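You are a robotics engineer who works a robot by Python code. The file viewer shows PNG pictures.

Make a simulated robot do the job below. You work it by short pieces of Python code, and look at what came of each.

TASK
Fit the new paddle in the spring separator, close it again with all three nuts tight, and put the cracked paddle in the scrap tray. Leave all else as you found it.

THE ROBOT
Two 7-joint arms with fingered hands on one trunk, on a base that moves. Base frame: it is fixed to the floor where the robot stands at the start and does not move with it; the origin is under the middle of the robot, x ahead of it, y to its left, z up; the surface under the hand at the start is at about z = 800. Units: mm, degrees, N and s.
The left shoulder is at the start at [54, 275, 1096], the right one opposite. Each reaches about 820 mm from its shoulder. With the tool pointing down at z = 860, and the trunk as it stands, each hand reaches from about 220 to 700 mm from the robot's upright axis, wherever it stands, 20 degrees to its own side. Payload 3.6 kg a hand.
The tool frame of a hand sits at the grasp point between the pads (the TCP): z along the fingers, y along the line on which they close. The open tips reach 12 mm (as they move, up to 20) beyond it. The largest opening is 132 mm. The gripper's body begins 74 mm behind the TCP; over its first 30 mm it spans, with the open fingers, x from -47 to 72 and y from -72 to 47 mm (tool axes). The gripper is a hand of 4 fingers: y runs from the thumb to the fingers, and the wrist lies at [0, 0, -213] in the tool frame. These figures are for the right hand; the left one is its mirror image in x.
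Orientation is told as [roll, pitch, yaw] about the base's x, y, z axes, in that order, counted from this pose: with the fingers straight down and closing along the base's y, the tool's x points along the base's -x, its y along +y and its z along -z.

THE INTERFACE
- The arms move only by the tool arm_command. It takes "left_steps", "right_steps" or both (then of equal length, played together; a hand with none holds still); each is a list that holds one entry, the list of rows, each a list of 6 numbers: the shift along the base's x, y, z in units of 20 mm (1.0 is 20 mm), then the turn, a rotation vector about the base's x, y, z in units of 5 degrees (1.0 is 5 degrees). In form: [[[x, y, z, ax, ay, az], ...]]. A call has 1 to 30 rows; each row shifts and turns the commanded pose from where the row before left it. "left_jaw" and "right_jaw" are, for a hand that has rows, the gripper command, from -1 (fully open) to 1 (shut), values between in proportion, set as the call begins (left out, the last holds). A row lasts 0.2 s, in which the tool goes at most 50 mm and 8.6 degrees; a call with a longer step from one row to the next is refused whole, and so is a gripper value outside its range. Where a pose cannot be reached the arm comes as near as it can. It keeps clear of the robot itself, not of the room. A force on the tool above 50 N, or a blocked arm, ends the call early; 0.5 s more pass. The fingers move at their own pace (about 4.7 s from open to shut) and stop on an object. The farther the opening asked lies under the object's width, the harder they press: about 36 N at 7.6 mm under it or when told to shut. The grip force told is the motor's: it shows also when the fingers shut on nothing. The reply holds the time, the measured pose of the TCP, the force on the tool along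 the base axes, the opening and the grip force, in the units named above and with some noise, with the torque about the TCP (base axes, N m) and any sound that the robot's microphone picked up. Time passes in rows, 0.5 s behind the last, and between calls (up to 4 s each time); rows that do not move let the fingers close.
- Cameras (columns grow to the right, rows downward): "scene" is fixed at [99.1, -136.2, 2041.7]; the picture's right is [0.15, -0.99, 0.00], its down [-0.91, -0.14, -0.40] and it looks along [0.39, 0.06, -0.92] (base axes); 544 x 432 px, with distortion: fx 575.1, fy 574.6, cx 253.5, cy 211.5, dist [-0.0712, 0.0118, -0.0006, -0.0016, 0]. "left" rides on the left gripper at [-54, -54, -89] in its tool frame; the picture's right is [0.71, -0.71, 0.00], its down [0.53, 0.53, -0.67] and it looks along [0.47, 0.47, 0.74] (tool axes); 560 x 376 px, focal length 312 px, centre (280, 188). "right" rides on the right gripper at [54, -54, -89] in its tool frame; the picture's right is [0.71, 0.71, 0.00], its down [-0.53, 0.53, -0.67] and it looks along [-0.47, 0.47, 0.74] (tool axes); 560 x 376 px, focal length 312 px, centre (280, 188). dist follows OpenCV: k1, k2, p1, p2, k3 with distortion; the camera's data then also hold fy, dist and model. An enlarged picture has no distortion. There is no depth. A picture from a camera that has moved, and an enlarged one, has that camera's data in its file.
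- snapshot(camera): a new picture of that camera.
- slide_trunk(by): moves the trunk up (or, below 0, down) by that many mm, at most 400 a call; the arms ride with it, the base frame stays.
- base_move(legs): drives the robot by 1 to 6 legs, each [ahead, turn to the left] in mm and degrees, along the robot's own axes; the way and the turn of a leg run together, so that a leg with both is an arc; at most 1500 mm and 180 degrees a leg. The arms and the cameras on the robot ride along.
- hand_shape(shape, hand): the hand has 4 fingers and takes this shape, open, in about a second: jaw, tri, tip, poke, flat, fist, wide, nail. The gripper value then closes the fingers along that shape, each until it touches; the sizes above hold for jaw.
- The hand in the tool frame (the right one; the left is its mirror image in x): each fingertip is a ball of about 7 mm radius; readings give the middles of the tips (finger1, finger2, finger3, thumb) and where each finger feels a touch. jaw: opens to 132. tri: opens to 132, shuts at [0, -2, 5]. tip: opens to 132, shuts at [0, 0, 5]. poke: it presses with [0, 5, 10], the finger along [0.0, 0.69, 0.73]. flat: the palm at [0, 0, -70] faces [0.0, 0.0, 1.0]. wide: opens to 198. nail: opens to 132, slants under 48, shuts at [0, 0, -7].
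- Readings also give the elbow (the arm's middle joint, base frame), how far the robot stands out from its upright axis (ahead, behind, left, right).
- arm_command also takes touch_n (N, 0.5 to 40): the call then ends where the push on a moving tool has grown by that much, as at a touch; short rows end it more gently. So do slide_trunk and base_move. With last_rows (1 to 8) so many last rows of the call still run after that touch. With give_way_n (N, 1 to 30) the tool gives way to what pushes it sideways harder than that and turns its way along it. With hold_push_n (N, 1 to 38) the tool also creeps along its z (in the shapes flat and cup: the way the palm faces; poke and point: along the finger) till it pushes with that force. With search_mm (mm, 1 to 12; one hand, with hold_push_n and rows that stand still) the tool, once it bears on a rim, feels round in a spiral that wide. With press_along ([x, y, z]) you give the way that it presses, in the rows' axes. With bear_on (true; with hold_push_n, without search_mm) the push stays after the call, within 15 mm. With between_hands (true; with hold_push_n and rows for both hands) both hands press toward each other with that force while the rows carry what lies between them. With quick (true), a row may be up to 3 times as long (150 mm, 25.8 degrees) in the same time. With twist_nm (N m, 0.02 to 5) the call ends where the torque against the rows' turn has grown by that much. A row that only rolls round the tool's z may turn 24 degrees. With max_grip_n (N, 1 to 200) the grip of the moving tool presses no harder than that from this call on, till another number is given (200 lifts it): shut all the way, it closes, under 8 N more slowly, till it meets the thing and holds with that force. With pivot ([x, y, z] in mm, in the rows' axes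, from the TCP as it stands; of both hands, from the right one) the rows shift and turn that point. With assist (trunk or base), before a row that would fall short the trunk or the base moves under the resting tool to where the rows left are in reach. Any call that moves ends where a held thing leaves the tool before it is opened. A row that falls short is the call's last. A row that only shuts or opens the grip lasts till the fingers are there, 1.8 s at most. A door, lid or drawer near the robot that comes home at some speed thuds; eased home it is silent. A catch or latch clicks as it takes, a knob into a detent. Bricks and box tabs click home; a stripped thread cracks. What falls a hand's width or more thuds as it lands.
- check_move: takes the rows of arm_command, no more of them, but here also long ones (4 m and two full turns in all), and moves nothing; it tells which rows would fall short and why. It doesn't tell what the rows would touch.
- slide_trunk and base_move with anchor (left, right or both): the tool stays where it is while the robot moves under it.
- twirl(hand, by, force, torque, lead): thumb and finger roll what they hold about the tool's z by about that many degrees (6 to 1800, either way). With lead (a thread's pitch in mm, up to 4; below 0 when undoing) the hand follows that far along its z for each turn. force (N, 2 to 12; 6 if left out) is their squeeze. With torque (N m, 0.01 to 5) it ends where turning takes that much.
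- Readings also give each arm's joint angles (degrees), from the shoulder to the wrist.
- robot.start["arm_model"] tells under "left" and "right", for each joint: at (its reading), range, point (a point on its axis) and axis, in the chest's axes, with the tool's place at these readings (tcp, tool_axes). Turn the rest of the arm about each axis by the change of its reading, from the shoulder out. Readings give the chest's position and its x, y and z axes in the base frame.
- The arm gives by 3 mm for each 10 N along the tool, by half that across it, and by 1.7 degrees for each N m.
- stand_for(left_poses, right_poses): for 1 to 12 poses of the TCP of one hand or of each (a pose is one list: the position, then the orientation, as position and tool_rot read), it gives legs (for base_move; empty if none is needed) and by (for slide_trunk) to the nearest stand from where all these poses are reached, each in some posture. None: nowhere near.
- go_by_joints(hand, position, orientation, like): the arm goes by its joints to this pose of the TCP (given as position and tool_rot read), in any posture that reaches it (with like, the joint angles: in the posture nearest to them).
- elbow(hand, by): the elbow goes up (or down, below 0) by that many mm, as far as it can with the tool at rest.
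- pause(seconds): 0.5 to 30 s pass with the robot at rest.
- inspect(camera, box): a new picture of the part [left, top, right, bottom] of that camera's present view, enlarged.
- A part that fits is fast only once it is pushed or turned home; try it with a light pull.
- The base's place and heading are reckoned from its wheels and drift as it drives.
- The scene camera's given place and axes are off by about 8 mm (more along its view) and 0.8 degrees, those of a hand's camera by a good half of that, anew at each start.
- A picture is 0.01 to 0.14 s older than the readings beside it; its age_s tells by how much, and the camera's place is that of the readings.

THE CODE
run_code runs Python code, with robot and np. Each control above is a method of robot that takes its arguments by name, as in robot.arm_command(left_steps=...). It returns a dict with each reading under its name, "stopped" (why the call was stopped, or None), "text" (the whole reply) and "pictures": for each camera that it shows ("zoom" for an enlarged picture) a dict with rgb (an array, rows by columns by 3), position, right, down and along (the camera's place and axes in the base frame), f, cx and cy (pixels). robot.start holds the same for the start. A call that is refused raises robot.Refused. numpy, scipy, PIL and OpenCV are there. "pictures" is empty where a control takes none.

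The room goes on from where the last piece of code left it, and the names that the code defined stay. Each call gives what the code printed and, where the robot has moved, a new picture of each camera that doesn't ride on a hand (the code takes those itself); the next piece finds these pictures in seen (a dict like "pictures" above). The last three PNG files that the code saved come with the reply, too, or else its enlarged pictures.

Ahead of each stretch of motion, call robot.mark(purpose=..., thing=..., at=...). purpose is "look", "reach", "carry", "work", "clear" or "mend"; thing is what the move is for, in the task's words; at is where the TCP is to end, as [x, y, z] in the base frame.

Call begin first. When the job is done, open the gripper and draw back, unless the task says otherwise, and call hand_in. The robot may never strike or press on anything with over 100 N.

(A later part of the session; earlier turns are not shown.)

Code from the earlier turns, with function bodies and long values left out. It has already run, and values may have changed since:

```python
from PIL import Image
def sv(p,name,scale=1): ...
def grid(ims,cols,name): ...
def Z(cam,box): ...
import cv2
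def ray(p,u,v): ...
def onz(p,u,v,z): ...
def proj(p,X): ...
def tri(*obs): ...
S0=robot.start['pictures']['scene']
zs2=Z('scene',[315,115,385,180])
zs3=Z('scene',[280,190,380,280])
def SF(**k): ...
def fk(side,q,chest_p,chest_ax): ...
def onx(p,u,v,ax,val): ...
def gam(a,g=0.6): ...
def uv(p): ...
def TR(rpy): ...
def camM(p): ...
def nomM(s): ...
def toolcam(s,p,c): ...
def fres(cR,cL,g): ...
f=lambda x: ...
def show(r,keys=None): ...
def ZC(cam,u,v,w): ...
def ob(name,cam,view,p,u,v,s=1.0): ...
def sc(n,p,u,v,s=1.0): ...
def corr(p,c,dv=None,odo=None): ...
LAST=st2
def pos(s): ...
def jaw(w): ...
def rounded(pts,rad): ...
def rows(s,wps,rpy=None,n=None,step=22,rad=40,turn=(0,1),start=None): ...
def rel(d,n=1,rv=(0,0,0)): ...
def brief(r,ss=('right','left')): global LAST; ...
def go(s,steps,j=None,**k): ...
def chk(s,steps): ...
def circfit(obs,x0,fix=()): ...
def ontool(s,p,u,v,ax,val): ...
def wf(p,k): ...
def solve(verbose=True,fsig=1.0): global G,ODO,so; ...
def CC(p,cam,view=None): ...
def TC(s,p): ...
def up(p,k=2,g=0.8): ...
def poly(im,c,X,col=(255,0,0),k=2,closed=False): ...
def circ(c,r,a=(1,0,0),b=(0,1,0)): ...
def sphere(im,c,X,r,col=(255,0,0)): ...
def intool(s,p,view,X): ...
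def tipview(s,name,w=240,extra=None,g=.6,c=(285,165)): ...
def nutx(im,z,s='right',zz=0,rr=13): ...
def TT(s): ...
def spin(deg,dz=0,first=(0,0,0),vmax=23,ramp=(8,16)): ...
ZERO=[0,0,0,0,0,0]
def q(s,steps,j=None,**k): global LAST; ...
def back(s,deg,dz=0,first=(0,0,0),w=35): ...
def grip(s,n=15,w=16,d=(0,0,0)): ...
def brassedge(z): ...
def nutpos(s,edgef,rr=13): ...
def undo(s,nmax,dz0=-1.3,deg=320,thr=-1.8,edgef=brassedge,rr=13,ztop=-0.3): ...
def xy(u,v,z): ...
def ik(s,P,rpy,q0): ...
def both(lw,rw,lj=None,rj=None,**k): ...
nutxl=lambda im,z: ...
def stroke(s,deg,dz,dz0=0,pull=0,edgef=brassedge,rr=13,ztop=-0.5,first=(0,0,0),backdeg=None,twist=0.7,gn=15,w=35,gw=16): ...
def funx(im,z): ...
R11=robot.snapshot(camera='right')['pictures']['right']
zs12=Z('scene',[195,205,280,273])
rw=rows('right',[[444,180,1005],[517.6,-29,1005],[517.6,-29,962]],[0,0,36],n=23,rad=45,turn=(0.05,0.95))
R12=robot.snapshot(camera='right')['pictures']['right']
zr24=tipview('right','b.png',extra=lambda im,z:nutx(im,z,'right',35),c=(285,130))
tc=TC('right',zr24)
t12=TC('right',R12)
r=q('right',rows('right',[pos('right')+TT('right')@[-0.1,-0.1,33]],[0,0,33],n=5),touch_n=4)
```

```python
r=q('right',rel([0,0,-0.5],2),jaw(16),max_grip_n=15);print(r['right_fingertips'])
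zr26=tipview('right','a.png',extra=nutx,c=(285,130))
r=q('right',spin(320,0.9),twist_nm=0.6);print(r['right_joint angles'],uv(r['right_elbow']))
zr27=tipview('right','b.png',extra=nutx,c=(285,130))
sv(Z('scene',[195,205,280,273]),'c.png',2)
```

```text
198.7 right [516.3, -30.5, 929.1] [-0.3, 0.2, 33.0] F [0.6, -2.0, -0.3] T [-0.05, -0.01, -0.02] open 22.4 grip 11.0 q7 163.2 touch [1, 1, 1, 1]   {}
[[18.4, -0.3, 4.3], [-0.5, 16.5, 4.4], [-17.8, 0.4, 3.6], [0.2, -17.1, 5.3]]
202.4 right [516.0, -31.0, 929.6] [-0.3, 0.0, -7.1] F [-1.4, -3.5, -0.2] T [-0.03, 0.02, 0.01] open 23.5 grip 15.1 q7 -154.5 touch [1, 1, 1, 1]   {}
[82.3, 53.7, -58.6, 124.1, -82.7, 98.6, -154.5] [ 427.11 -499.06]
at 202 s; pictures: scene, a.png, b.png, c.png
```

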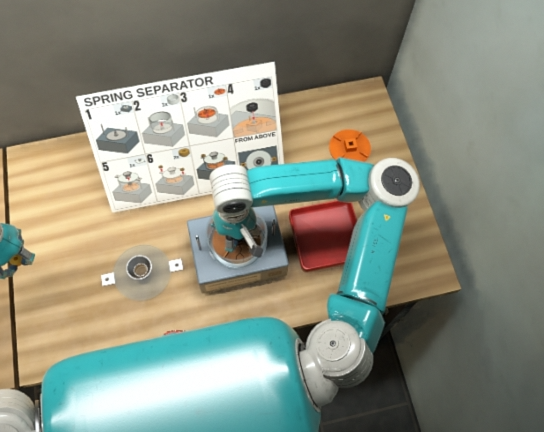

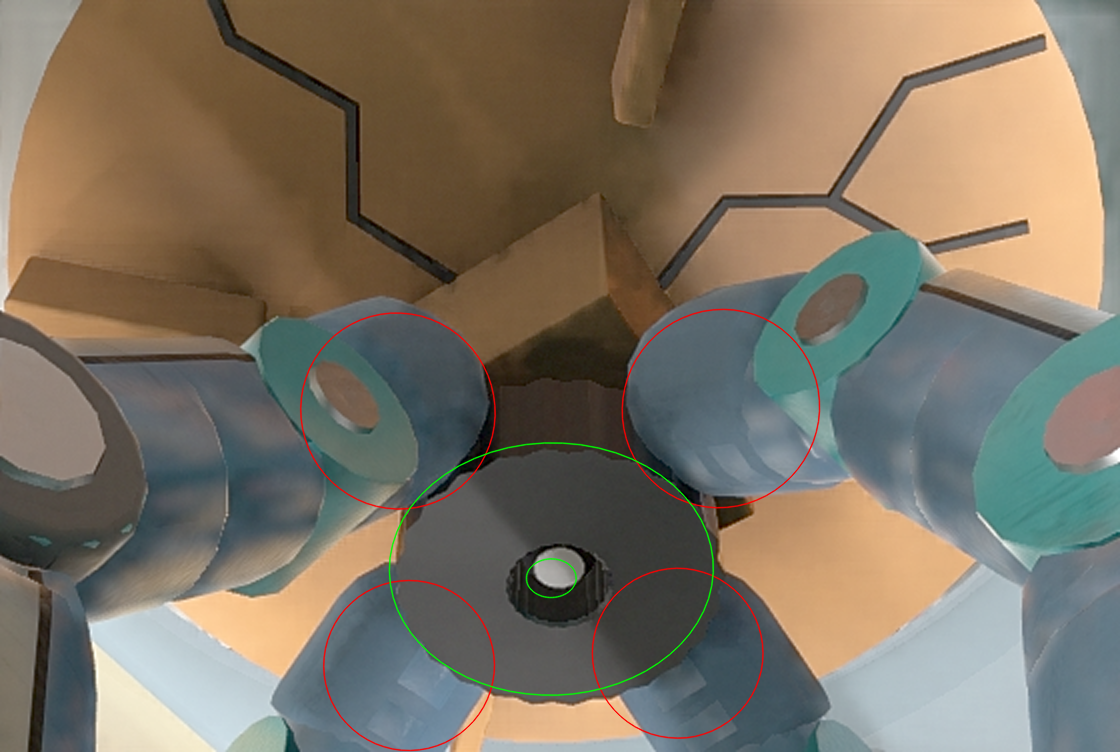

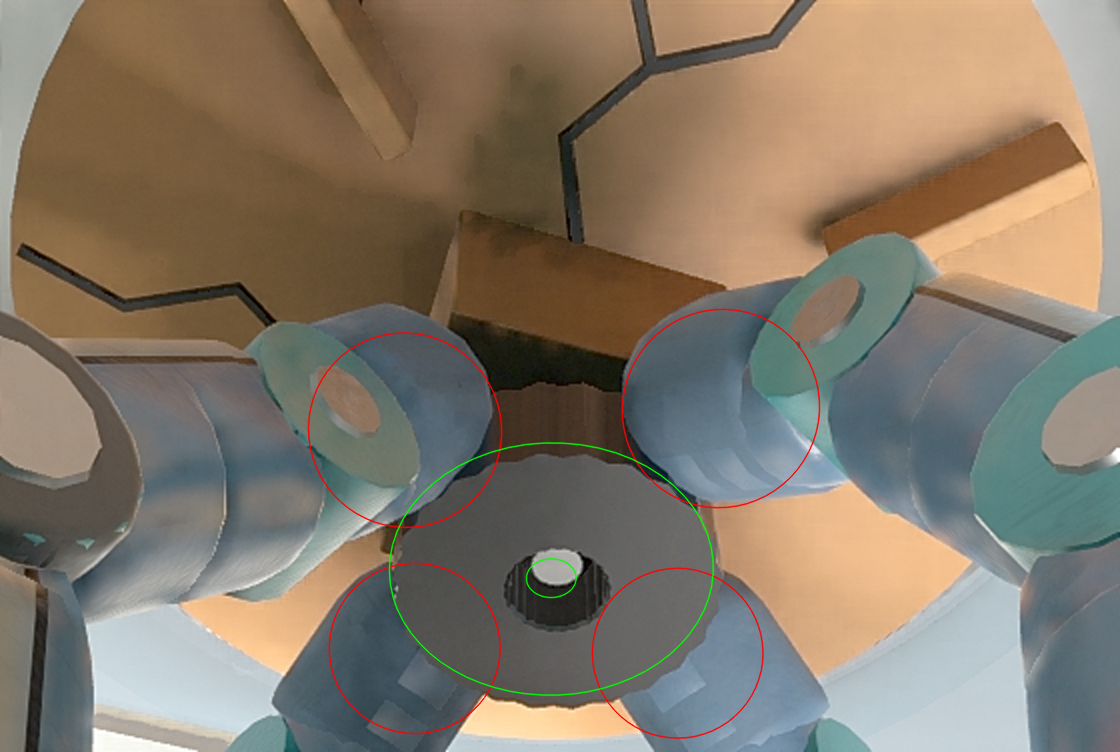

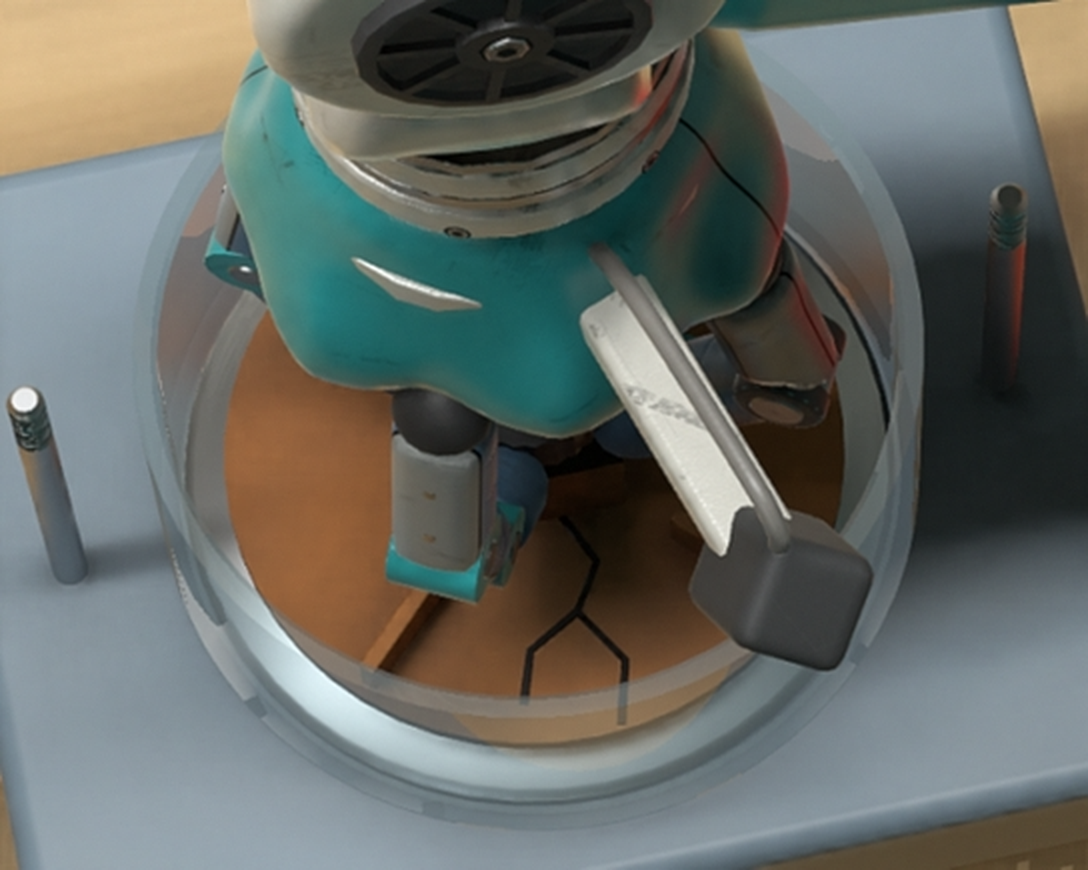

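```python
def blackedge(z):
    a=np.ascontiguousarray(z['rgb']).astype(int);a=cv2.blur(a.astype(np.float32),(3,3))
    m=((a.max(2)-a.min(2))<np.maximum(5,0.12*a.max(2))).astype(np.uint8)
    m[:165]=0;m[285:]=0;m[:,:175]=0;m[:,380:]=0
    m=cv2.morphologyEx(m,cv2.MORPH_OPEN,np.ones((7,7),np.uint8))
    n,lab,stt,cen=cv2.connectedComponentsWithStats(m);k=1+np.argmax(stt[1:,4]);x,y,w,hh,_=stt[k]
    return 2*x,2*(x+w),2*(y+hh)+2
print(nutpos('right',blackedge))
nb=1
for i in range(4):
    r=stroke('right',320,0.9,dz0=0 if i==0 else -1.3,pull=1.4,edgef=blackedge,first=(0,-0.5,0) if i==0 else (0,0,0),ztop=-0.8)
    nb+=1
    if r is None or r['right_mean force'][2]>-1.5:break
print(nb,nutpos('right',blackedge))
z=tipview('right','a.png',extra=nutx,c=(285,130))
```

```text
(array([ 0.37,  0.37, -0.91]), np.int32(324))
206.9 right [518.2, -32.0, 929.4] [-0.3, 0.0, 32.8] F [0.0, -0.4, 0.2] T [0.0, 0.02, -0.02] open 34.1 grip 0.1 q7 163.5 touch []   {}
   nut [ 0.37  0.37 -1.4 ] 312
208.2 right [518.2, -30.9, 930.6] [-0.2, 0.1, 32.9] F [-0.29, 0.33, 0.12] T [0.01, 0.01, 0.03] open 22.9 grip 14.7 q7 163.4 touch [1, 1, 1, 1]   {}
212.3 right [516.5, -31.5, 931.4] [-0.7, 0.2, -7.1] F [-2.76, -0.37, -3.37] T [0.03, 0.04, -0.03] open 22.7 grip 14.5 q7 -154.5 touch [1, 1, 1, 1]   {}
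217.2 right [518.9, -30.2, 930.8] [-0.2, 0.0, 33.0] F [-0.2, 0.1, 0.6] T [0.01, 0.02, -0.01] open 33.8 grip 0.1 q7 163.5 touch []   {}
   nut [1.7  1.68 0.59] 358
217.9 right [517.9, -30.4, 931.9] [-0.3, 0.2, 33.1] F [-0.6, -0.1, 0.1] T [0.0, 0.03, 0.02] open 20.7 grip 12.9 q7 163.6 touch [1, 1, 1, 1]   {}
222.0 right [518.1, -30.4, 932.2] [-0.2, 0.2, -6.7] F [2.37, -0.32, -3.52] T [0.01, -0.02, -0.02] open 23.6 grip 14.8 q7 -154.7 touch [1, 1, 1, 1]   {}
226.9 right [516.2, -30.1, 934.2] [-0.2, 0.0, 32.7] F [0.2, 0.0, 0.2] T [0.01, 0.01, -0.01] open 35.1 grip 0.0 q7 164.1 touch []   {}
   nut [-0.81 -0.8   0.59] 310
227.6 right [516.6, -30.7, 931.9] [-0.1, 0.2, 32.9] F [-0.9, -1.2, 1.5] T [-0.01, 0.03, 0.0] open 22.2 grip 10.9 q7 163.5 touch [1, 1, 1, 1]   {}
231.7 right [516.5, -30.5, 932.0] [-0.2, -0.1, -7.0] F [0.11, -0.25, -4.43] T [0.02, 0.02, 0.04] open 23.9 grip 15.2 q7 -154.3 touch [1, 1, 1, 1]   {}
236.9 right [516.4, -29.6, 933.3] [-0.3, 0.0, 32.7] F [-0.3, 0.0, 1.0] T [0.0, 0.0, 0.01] open 35.5 grip 0.1 q7 164.4 touch []   {}
   nut [-0.13 -0.13 -0.41] 314
238.4 right [517.5, -30.1, 933.0] [-0.2, 0.0, 32.9] F [0.25, -0.04, 0.18] T [-0.03, -0.05, 0.02] open 24.5 grip 10.4 q7 164.1 touch [1, 1, 1, 1]   {}
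242.5 right [517.4, -31.2, 936.5] [-0.2, 0.1, -7.1] F [0.73, 0.24, 0.28] T [-0.01, -0.01, -0.01] open 23.7 grip 10.6 q7 -154.4 touch [1, 1, 1, 1]   {}
5 (array([-0.08, -0.08, -1.4 ]), np.int32(324))
at 242 s; pictures: scene, a.png
```

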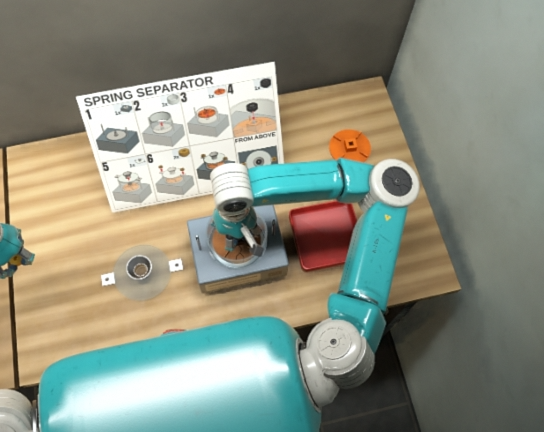

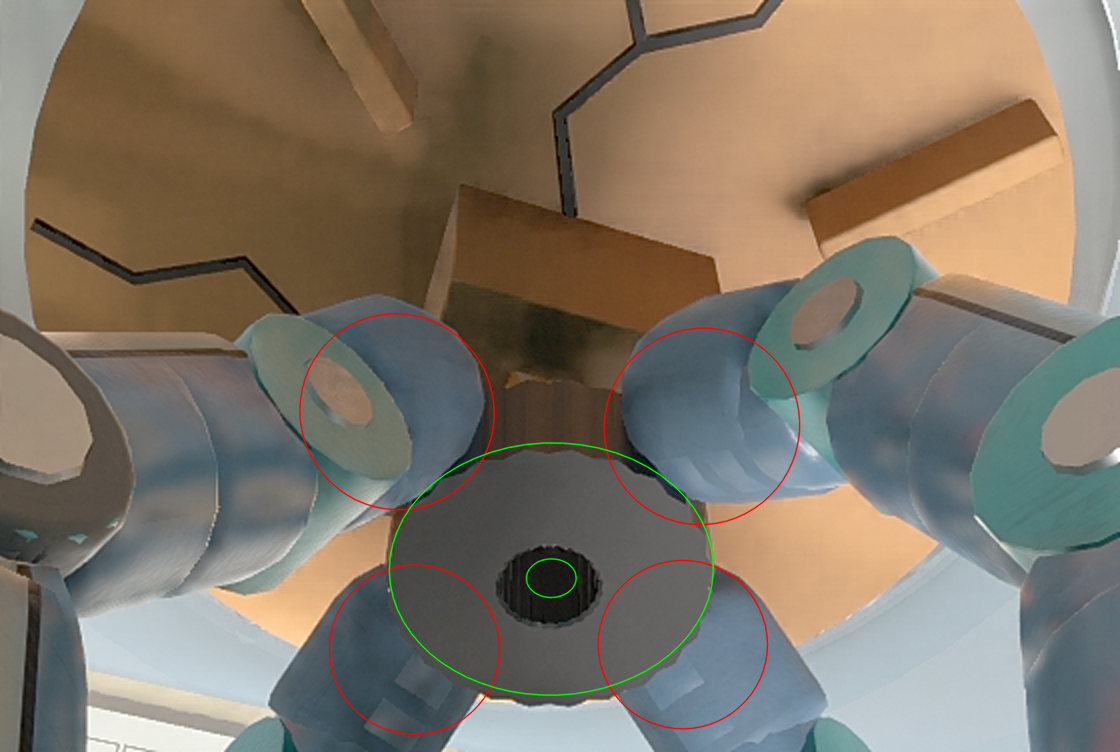

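```python
PARK_B=xy(588,-498,813.5)
robot.mark(purpose='carry',thing='black nut of the paddle',at=PARK_B.round().tolist())
r=q('right',rel([0,0,28],4),touch_n=5)
zr28=tipview('right','a.png',extra=nutx,c=(285,130));B_ABOVE=dict(pos=pos('right'),cam=zr28['position'],rot=LAST['right_tool_rot'])
zr29=ZC('right',283,108,90);Image.fromarray(up(zr29,g=.6)).save('b.png')
cS=CC(S0,'scene');print('wall',[uv(onz(cS,u,v,0)) for u,v in ((388,325),(415,410))],'table right',uv(onz(cS,380,77,800)),uv(onz(cS,461,290,800)))
c2=CC(zs2,'scene');print('paddle',onz(c2,278,190,821),uv(onz(c2,278,190,821)))
c3=CC(zs3,'scene');print('tray',[uv(onz(c3,u,v,828)) for u,v in ((80,95),(368,46),(143,379),(215,68))])
```

```text
244.1 right [517.8, -29.6, 963.8] [-0.2, 0.1, -7.1] F [-0.9, -0.1, -0.5] T [0.0, -0.01, -0.01] open 23.8 grip 11.0 q7 -154.2 touch [1, 1, 1, 1]   {}
wall [array([ 378.47, -712.83]), array([  77.5 , -707.74])] table right [ 870.64 -695.  ] [ 270.68 -680.55]
paddle [ 836.65 -261.78  821.  ] [ 682.49 -550.2 ]
tray [array([ 542.36, -357.48]), array([ 533.69, -499.14]), array([ 397.04, -347.78]), array([ 540.37, -424.26])]
at 244 s; pictures: scene, a.png, b.png
```

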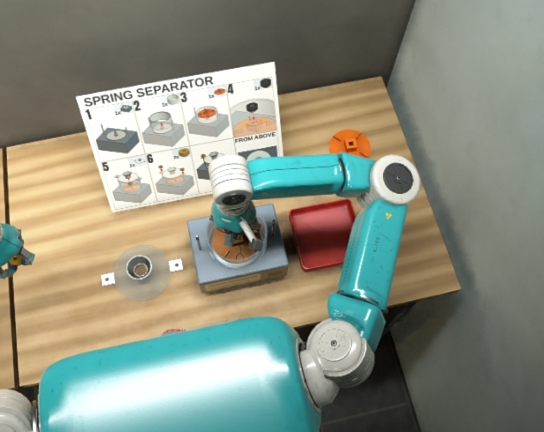

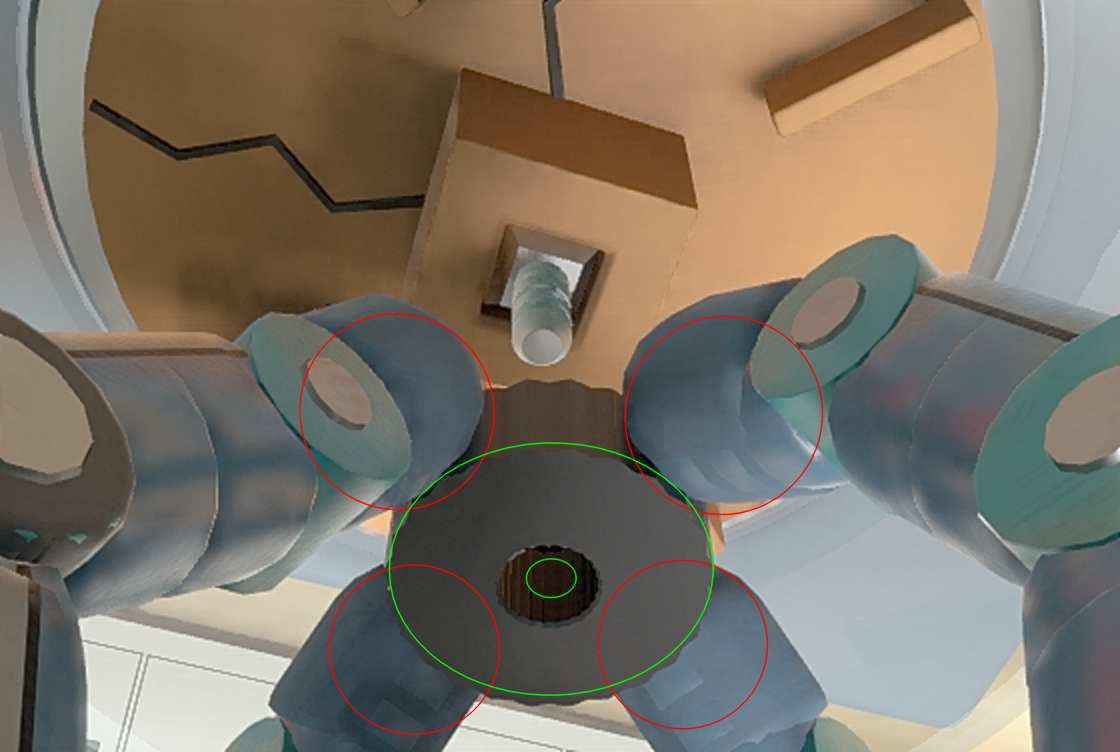

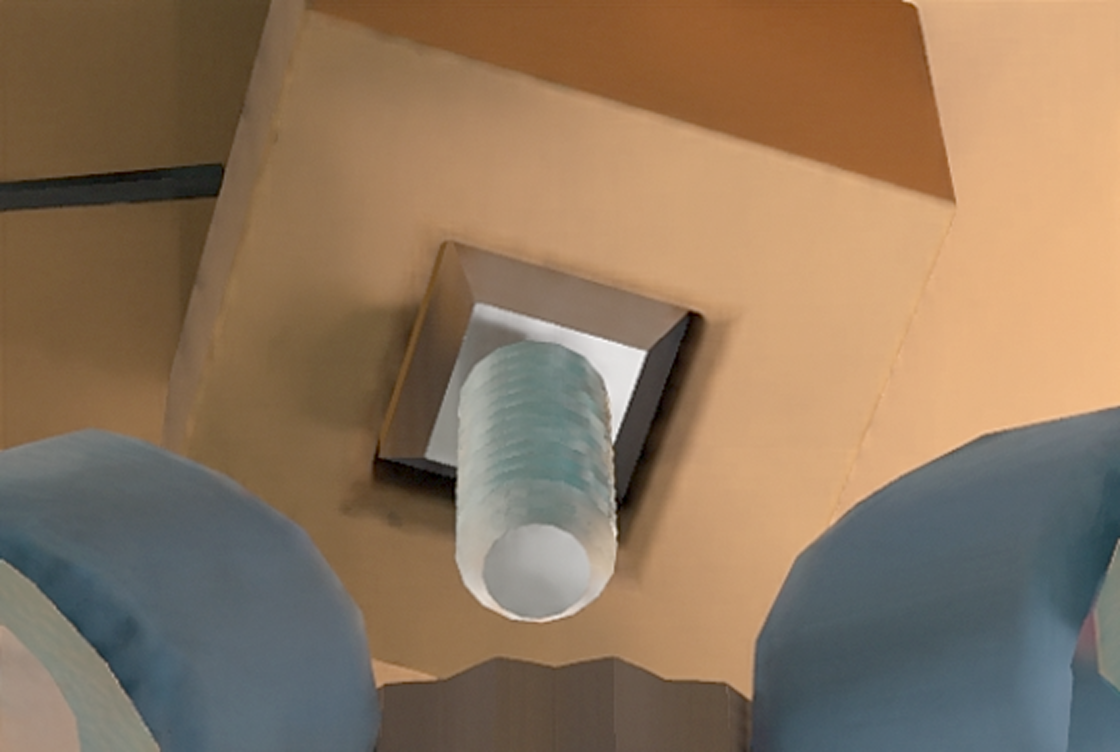

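```python
PARK_B=xy(592,-498,813.5)
rw=rows('right',[pos('right')+[0,0,45],xy(500,-330,1009),[PARK_B[0],PARK_B[1],930],[PARK_B[0],PARK_B[1],826]],[0,0,-62],rad=50,turn=(0.03,0.85));chk('right',rw)
r=go('right',rw)
r=q('right',rel([0,0,-18],9),touch_n=2)
z=tipview('right','a.png',extra=nutx);print(nutpos('right',blackedge),z['position'])
```

```text
every row is in reach
right fingertips at the last pose, as now bent (base frame): [[724.0, -231.0, 822.0], [748.0, -239.0, 821.0], [741.0, -262.0, 821.0], [718.0, -255.0, 821.0]]
t 248.8 stopped None chest [137.4, -2.5, 1072.0]
  right [732.7, -247.8, 825.2] [0.1, -0.4, -61.7] F [0.6, 1.2, 0.6] T [0.02, -0.01, -0.02] open 24.6 grip 10.5 
   tips [[17.6, -0.1, 3.9], [-0.2, 17.0, 5.7], [-17.0, 0.2, 4.9], [0.0, -17.3, 5.6]] q [60.7, 76.2, -59.9, 90.9, -91.3, 83.4, -160.0] elbow uv [ 322.19 -600.36]
  * left_touch [[-11.2, -0.3, 4.1], [-0.5, 13.3, 3.6], [14.6, 0.0, 4.1], [-0.1, -13.4, 3.9]]
  * right_touch [[13.6, 1.5, 3.9], [-0.7, 12.4, 5.6], [-12.3, -0.8, 4.9], [1.4, -14.0, 4.2]]
  * right joints allow a turn about the tool's z of [330.0, -10.0]
251.1 right [732.1, -246.5, 812.5] [0.2, -0.4, -61.7] F [0.5, -0.2, 1.3] T [-0.01, 0.01, 0.02] open 24.4 grip 12.6 q7 -159.9 touch [1, 1, 1, 1] STOP stopped in row 9 (right hand): the force on the tool changed by as much as was asked; the commanded pose now lies on the row's line, as far along as the tool got {}
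(array([-0.36, -0.36, -1.4 ]), np.int32(326)) [ 658.1 -224.2  900. ]
at 251 s; pictures: scene, a.png
```

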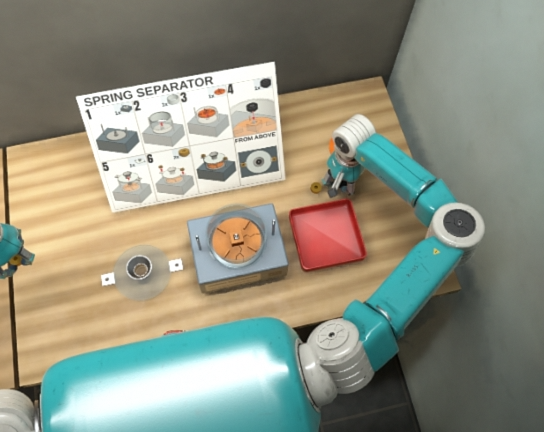

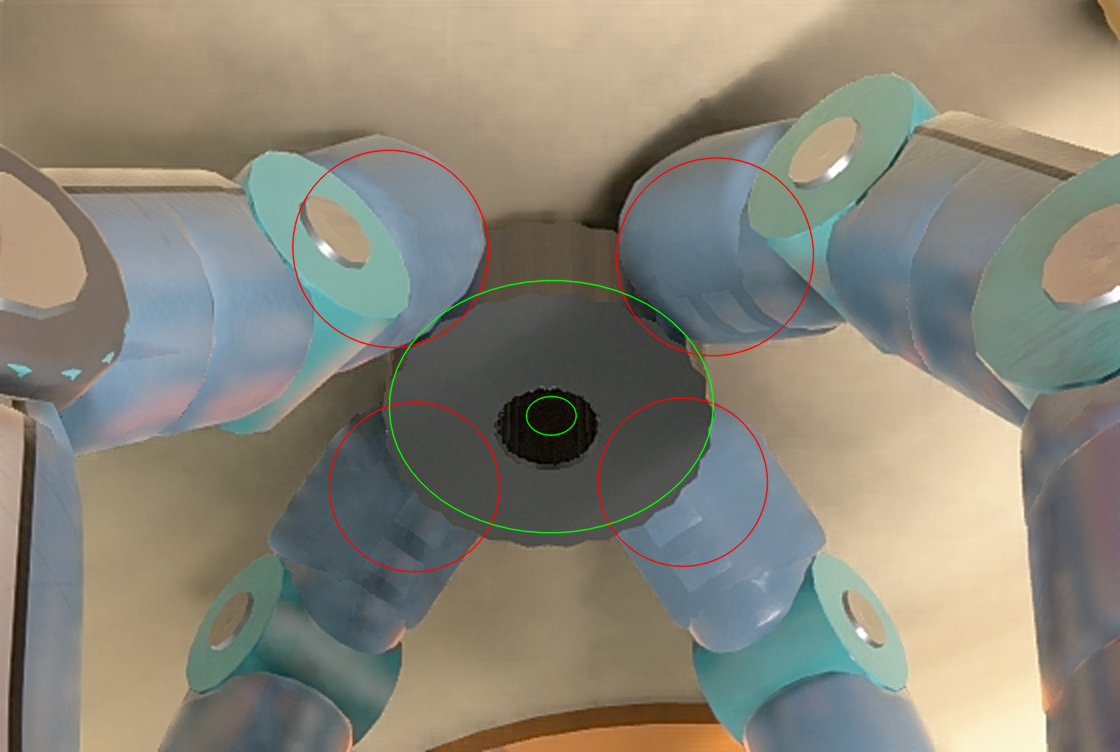

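```python
PARK_B_meas=pos('right')
robot.mark(purpose='clear',thing='black nut of the paddle',at=[733,-247,860])
r=q('right',[[ZERO]],jaw(35))
zpb=tipview('right','c.png',extra=nutx)
print('thumb mid',onx(t12,286/2,250/2,0,9.5),[onx(t12,u/2,v/2,0,7.5) for u,v in ((195,255),(240,200),(345,290),(310,326))],'f1 mid',onx(t12,842/2,258/2,1,-8.3),[onx(t12,u/2,v/2,1,-7.5) for u,v in ((780,285),(915,240),(880,210))])
c28=CC(zr28,'right');a,b=onz(c28,457/2,138/2,914.5),onz(c28,698/2,208/2,914.5);print('hub edge',np.linalg.norm(a-b),np.degrees(np.arctan2(*(b-a)[1::-1]))-90)
c29=CC(zr29,'right');pp=[onz(c29,u/2,v/2,913.5) for u,v in ((474,302),(647,353),(426,458))];print(np.degrees(np.arctan2(*(pp[1]-pp[0])[1::-1]))-90,np.degrees(np.arctan2(*(pp[2]-pp[0])[1::-1])),np.linalg.norm(pp[1]-pp[0]))
robot.mark(purpose='reach',thing='cracked paddle',at=[517,-30,914])
rw=rows('right',[pos('right')+[0,0,115],xy(505,-335,1005),[517.3,-30,1005],[517.3,-30,950]],[0,0,-69.4],rad=50,turn=(0.15,0.9));chk('right',rw)
r=go('right',rw)
zr30=tipview('right','a.png',extra=lambda im,z:nutx(im,z,'right',22.5),c=(285,130))
sv(robot.snapshot(camera='right')['pictures']['right'],'b.png',2)
```

```text
252.4 right [732.0, -246.6, 812.3] [0.2, -0.4, -61.7] F [-0.01, 0.05, 1.34] T [-0.02, 0.01, -0.03] open 33.9 grip 0.1 q7 -159.9 touch [0, 0, 0, 1]   {}
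thumb mid [  9.5  -49.59 -36.46] [array([  7.5 , -55.36, -41.93]), array([  7.5 , -55.43, -31.33]), array([  7.5 , -42.44, -33.77]), array([  7.5 , -44.03, -41.69])] f1 mid [ 47.71  -8.3  -33.83] [array([ 40.82,  -7.5 , -30.67]), array([ 53.84,  -7.5 , -36.74]), array([ 53.17,  -7.5 , -29.62])]
hub edge 25.52110291603189 21.62094922954398
20.678608209962846 21.831276036643697 7.173272346668521
every row is in reach
right fingertips at the last pose, as now bent (base frame): [[510.0, -10.0, 946.0], [539.0, -23.0, 945.0], [526.0, -51.0, 946.0], [497.0, -38.0, 945.0]]
t 257.3 stopped None chest [137.1, -2.4, 1072.1]
  right [518.1, -31.4, 948.9] [-0.2, 0.1, -69.4] F [0.0, -0.1, -0.5] T [-0.01, -0.01, -0.02] open 34.2 grip 0.1 
   tips [[23.7, -0.5, 4.4], [0.8, 24.3, 5.9], [-24.1, 0.8, 4.8], [-1.1, -23.7, 4.9]] q [88.6, 56.7, -62.6, 123.6, -78.0, 94.9, -93.3] elbow uv [ 419.8  -503.71]
  * left_touch [[-11.5, -0.2, 4.4], [0.2, 13.2, 4.8], [14.9, -0.2, 5.1], [-0.2, -12.6, 4.8]]
  * right joints allow a turn about the tool's z of [270.0, -80.0]
at 257 s; pictures: scene, c.png, a.png, b.png
```

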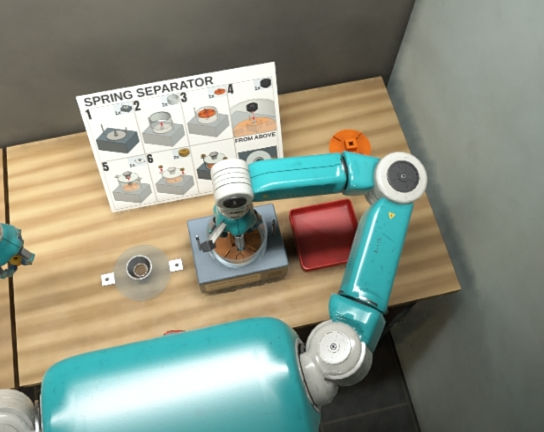

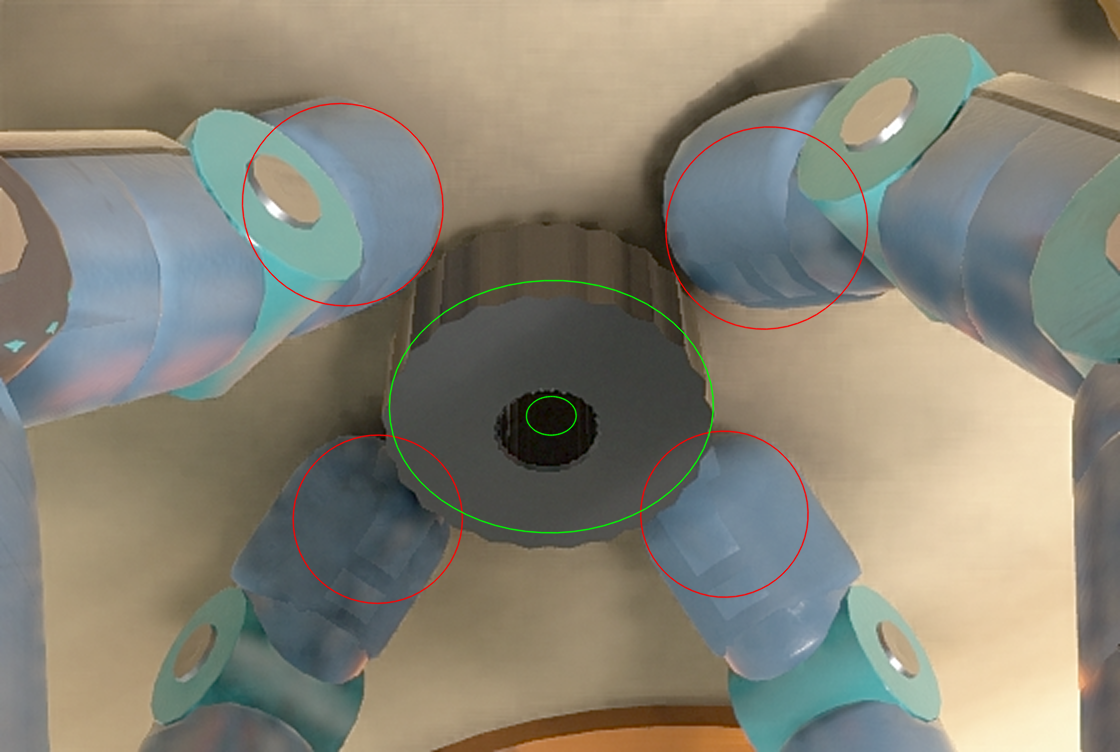

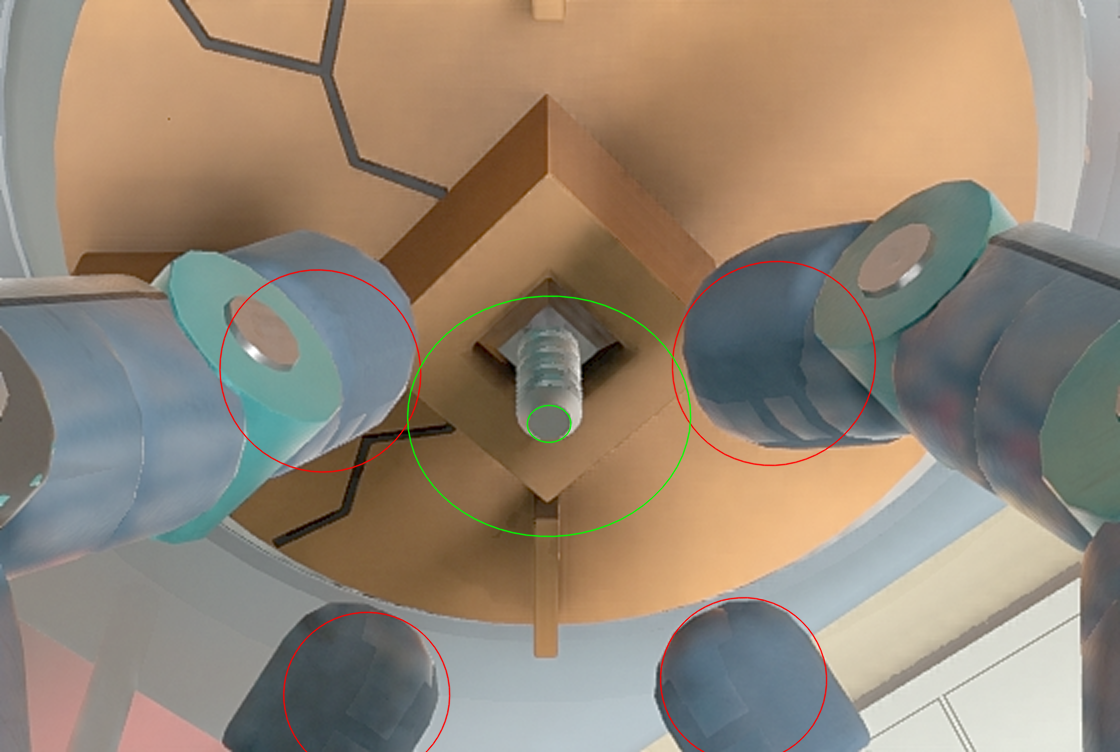

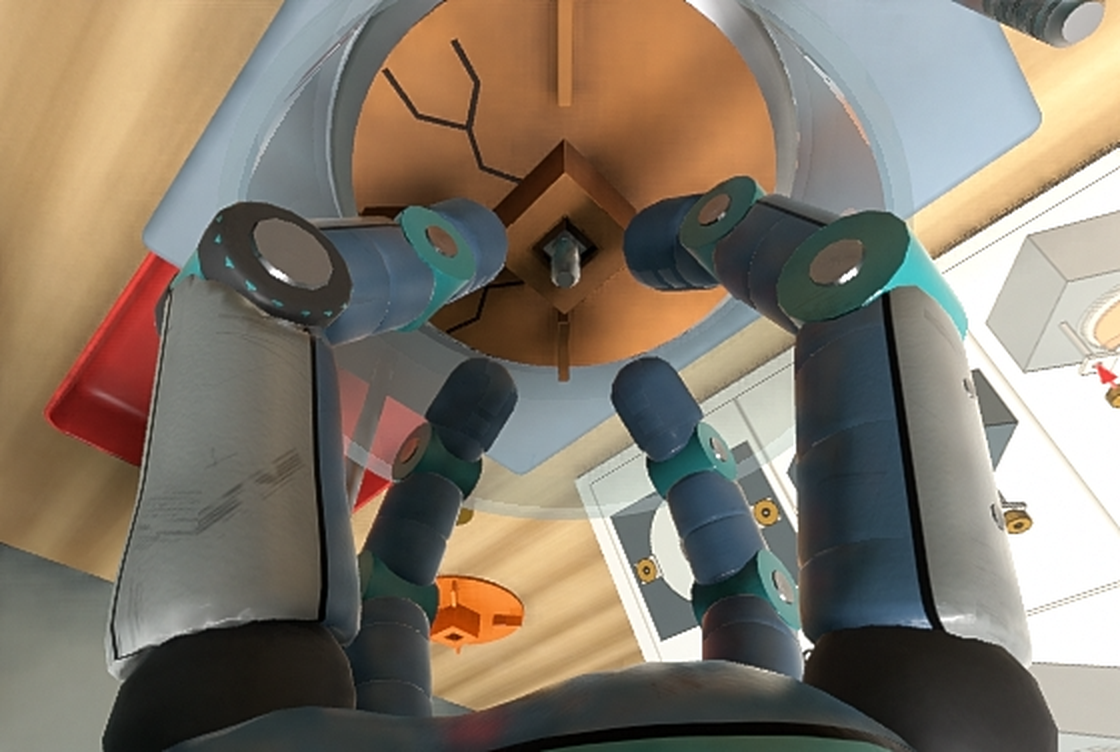

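```python
r=q('right',rows('right',[pos('right')+[0,0,-36.5]],None,n=6),touch_n=4)
def hubx(im,z,zz=0):
    poly(im,TC('right',z),[[12.7,12.7,zz],[12.7,-12.7,zz],[-12.7,-12.7,zz],[-12.7,12.7,zz]],(0,255,0),closed=True)
    poly(im,TC('right',z),[[5.3,5.3,zz],[5.3,-5.3,zz],[-5.3,-5.3,zz],[-5.3,5.3,zz]],(0,255,0),closed=True)
if not r['stopped']:
    r=q('right',[[ZERO,ZERO]],jaw(15),max_grip_n=15);print(r['right_fingertips'],r['right_touch'])
HUB_POSE=pos('right')
zr31=tipview('right','a.png',extra=hubx);R13=robot.snapshot(camera='right')['pictures']['right'];sv(R13,'b.png',2)
if not r['stopped'] and all(t is not None for t in r['right_touch']):
    robot.mark(purpose='carry',thing='cracked paddle',at=xy(466,-423,826).round().tolist())
    r=q('right',[rel([0,0,6],2)[0]+rel([0,0,44],6)[0]],touch_n=8)
    zr32=tipview('right','c.png',extra=hubx);R14=robot.snapshot(camera='right')['pictures']['right']
```

```text
259.3 right [518.7, -31.0, 914.2] [-0.2, 0.0, -69.4] F [0.2, 0.2, 0.1] T [0.0, -0.01, 0.02] open 34.2 grip 0.1 q7 -92.8 touch []   {}
260.8 right [518.8, -30.4, 912.8] [-0.2, 0.0, -69.5] F [0.08, -0.03, 0.24] T [-0.03, 0.03, 0.0] open 22.4 grip 15.3 q7 -92.8 touch [1, 1, 1, 1]   {}
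[[17.4, 0.7, 5.3], [0.0, 14.7, 4.6], [-15.9, 0.1, 4.5], [0.2, -17.0, 5.3]] [[13.8, 0.8, 4.9], [-0.4, 12.8, 5.0], [-13.3, -0.3, 5.0], [-0.2, -13.2, 5.5]]
263.5 right [517.4, -29.7, 962.9] [-0.2, 0.1, -69.5] F [-0.6, -0.9, 0.3] T [0.0, -0.03, 0.0] open 22.4 grip 14.9 q7 -93.1 touch [1, 1, 1, 1]   {}
at 263 s; pictures: scene, a.png, b.png, c.png
```

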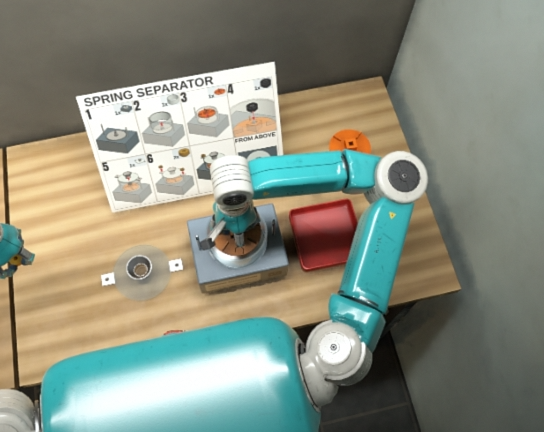

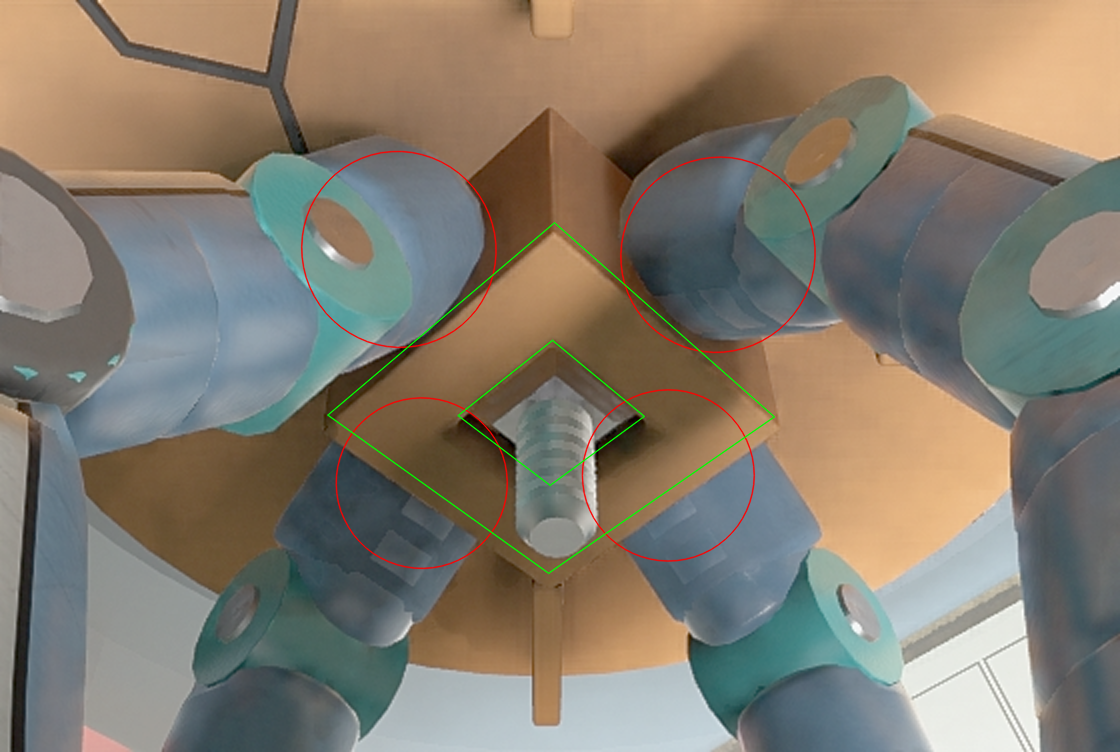

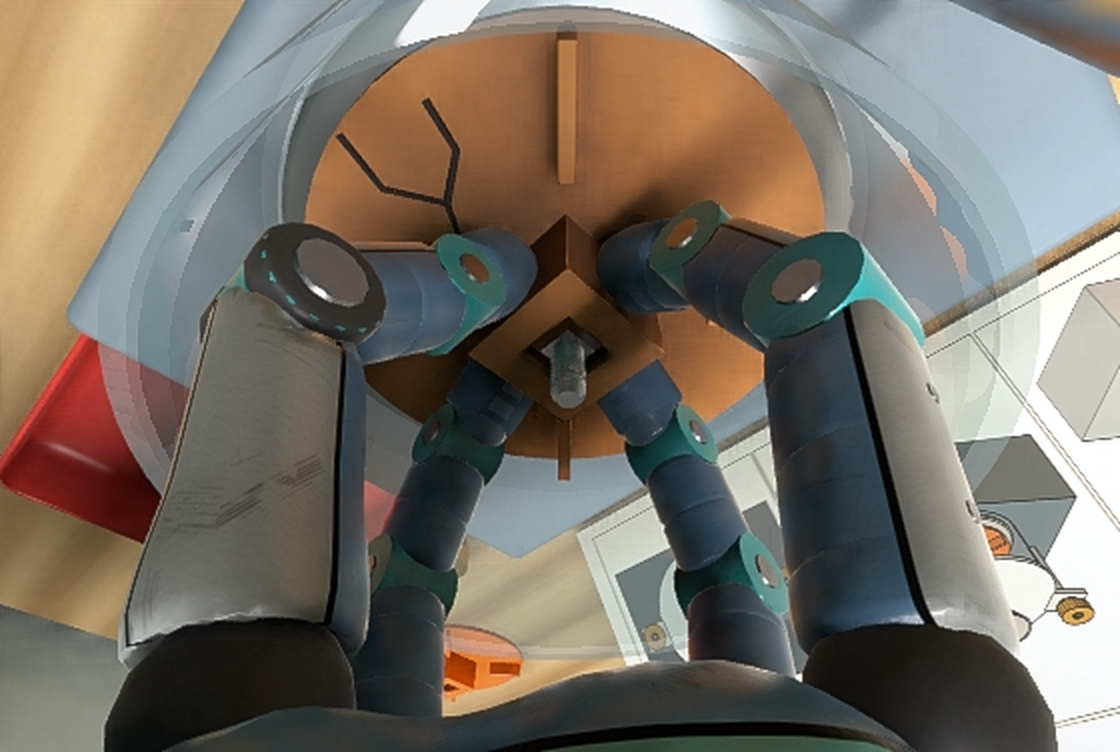

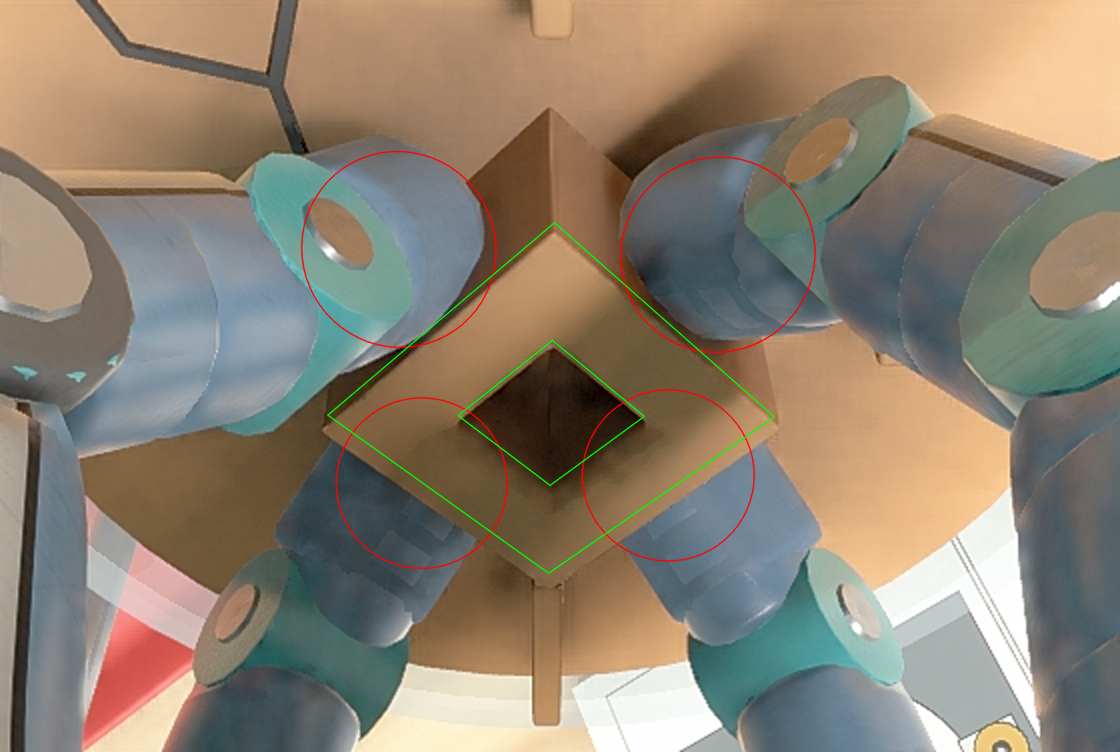

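```python
P_ABOVE=dict(pos=pos('right'),cam=zr32['position'],rot=LAST['right_tool_rot'])
zs13=Z('scene',[195,205,280,273])
TRAY=xy(473,-418,838)
robot.mark(purpose='carry',thing='cracked paddle',at=xy(473,-418,824).round().tolist())
rw=rows('right',[pos('right')+[0,0,45],xy(473,-418,1008),TRAY],None,rad=35);chk('right',rw)
r=go('right',rw)
sv(robot.snapshot(camera='right')['pictures']['right'],'a.png',2)
zs14=Z('scene',[195,205,280,273]);sv(zs14,'b.png',2);sv(R14,'c.png',2)
```

```text
every row is in reach
right fingertips at the last pose, as now bent (base frame): [[588.0, -200.0, 833.0], [609.0, -211.0, 833.0], [599.0, -231.0, 833.0], [578.0, -222.0, 833.0]]
t 267.6 stopped None chest [136.2, -2.7, 1072.5]
  right [594.5, -216.3, 837.3] [-0.2, 0.1, -69.5] F [0.2, 0.1, -0.8] T [-0.01, -0.01, 0.01] open 22.4 grip 14.9 
   tips [[17.4, 0.7, 5.3], [0.0, 14.7, 4.6], [-15.9, 0.1, 4.5], [0.2, -17.0, 5.3]] q [60.8, 87.7, -63.4, 125.5, -90.5, 78.6, -127.4] elbow uv [ 274.36 -623.  ]
  * left_touch [[-10.7, -0.1, 3.6], [-0.1, 13.7, 4.0], [15.2, -0.1, 4.5], [-0.4, -13.1, 4.2]]
  * right_touch [[12.8, 0.9, 4.4], [0.2, 12.7, 5.2], [-12.8, 0.0, 5.0], [0.0, -12.9, 4.8]]
  * right joints allow a turn about the tool's z of [300.0, -40.0]
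at 268 s; pictures: scene, a.png, b.png, c.png
```

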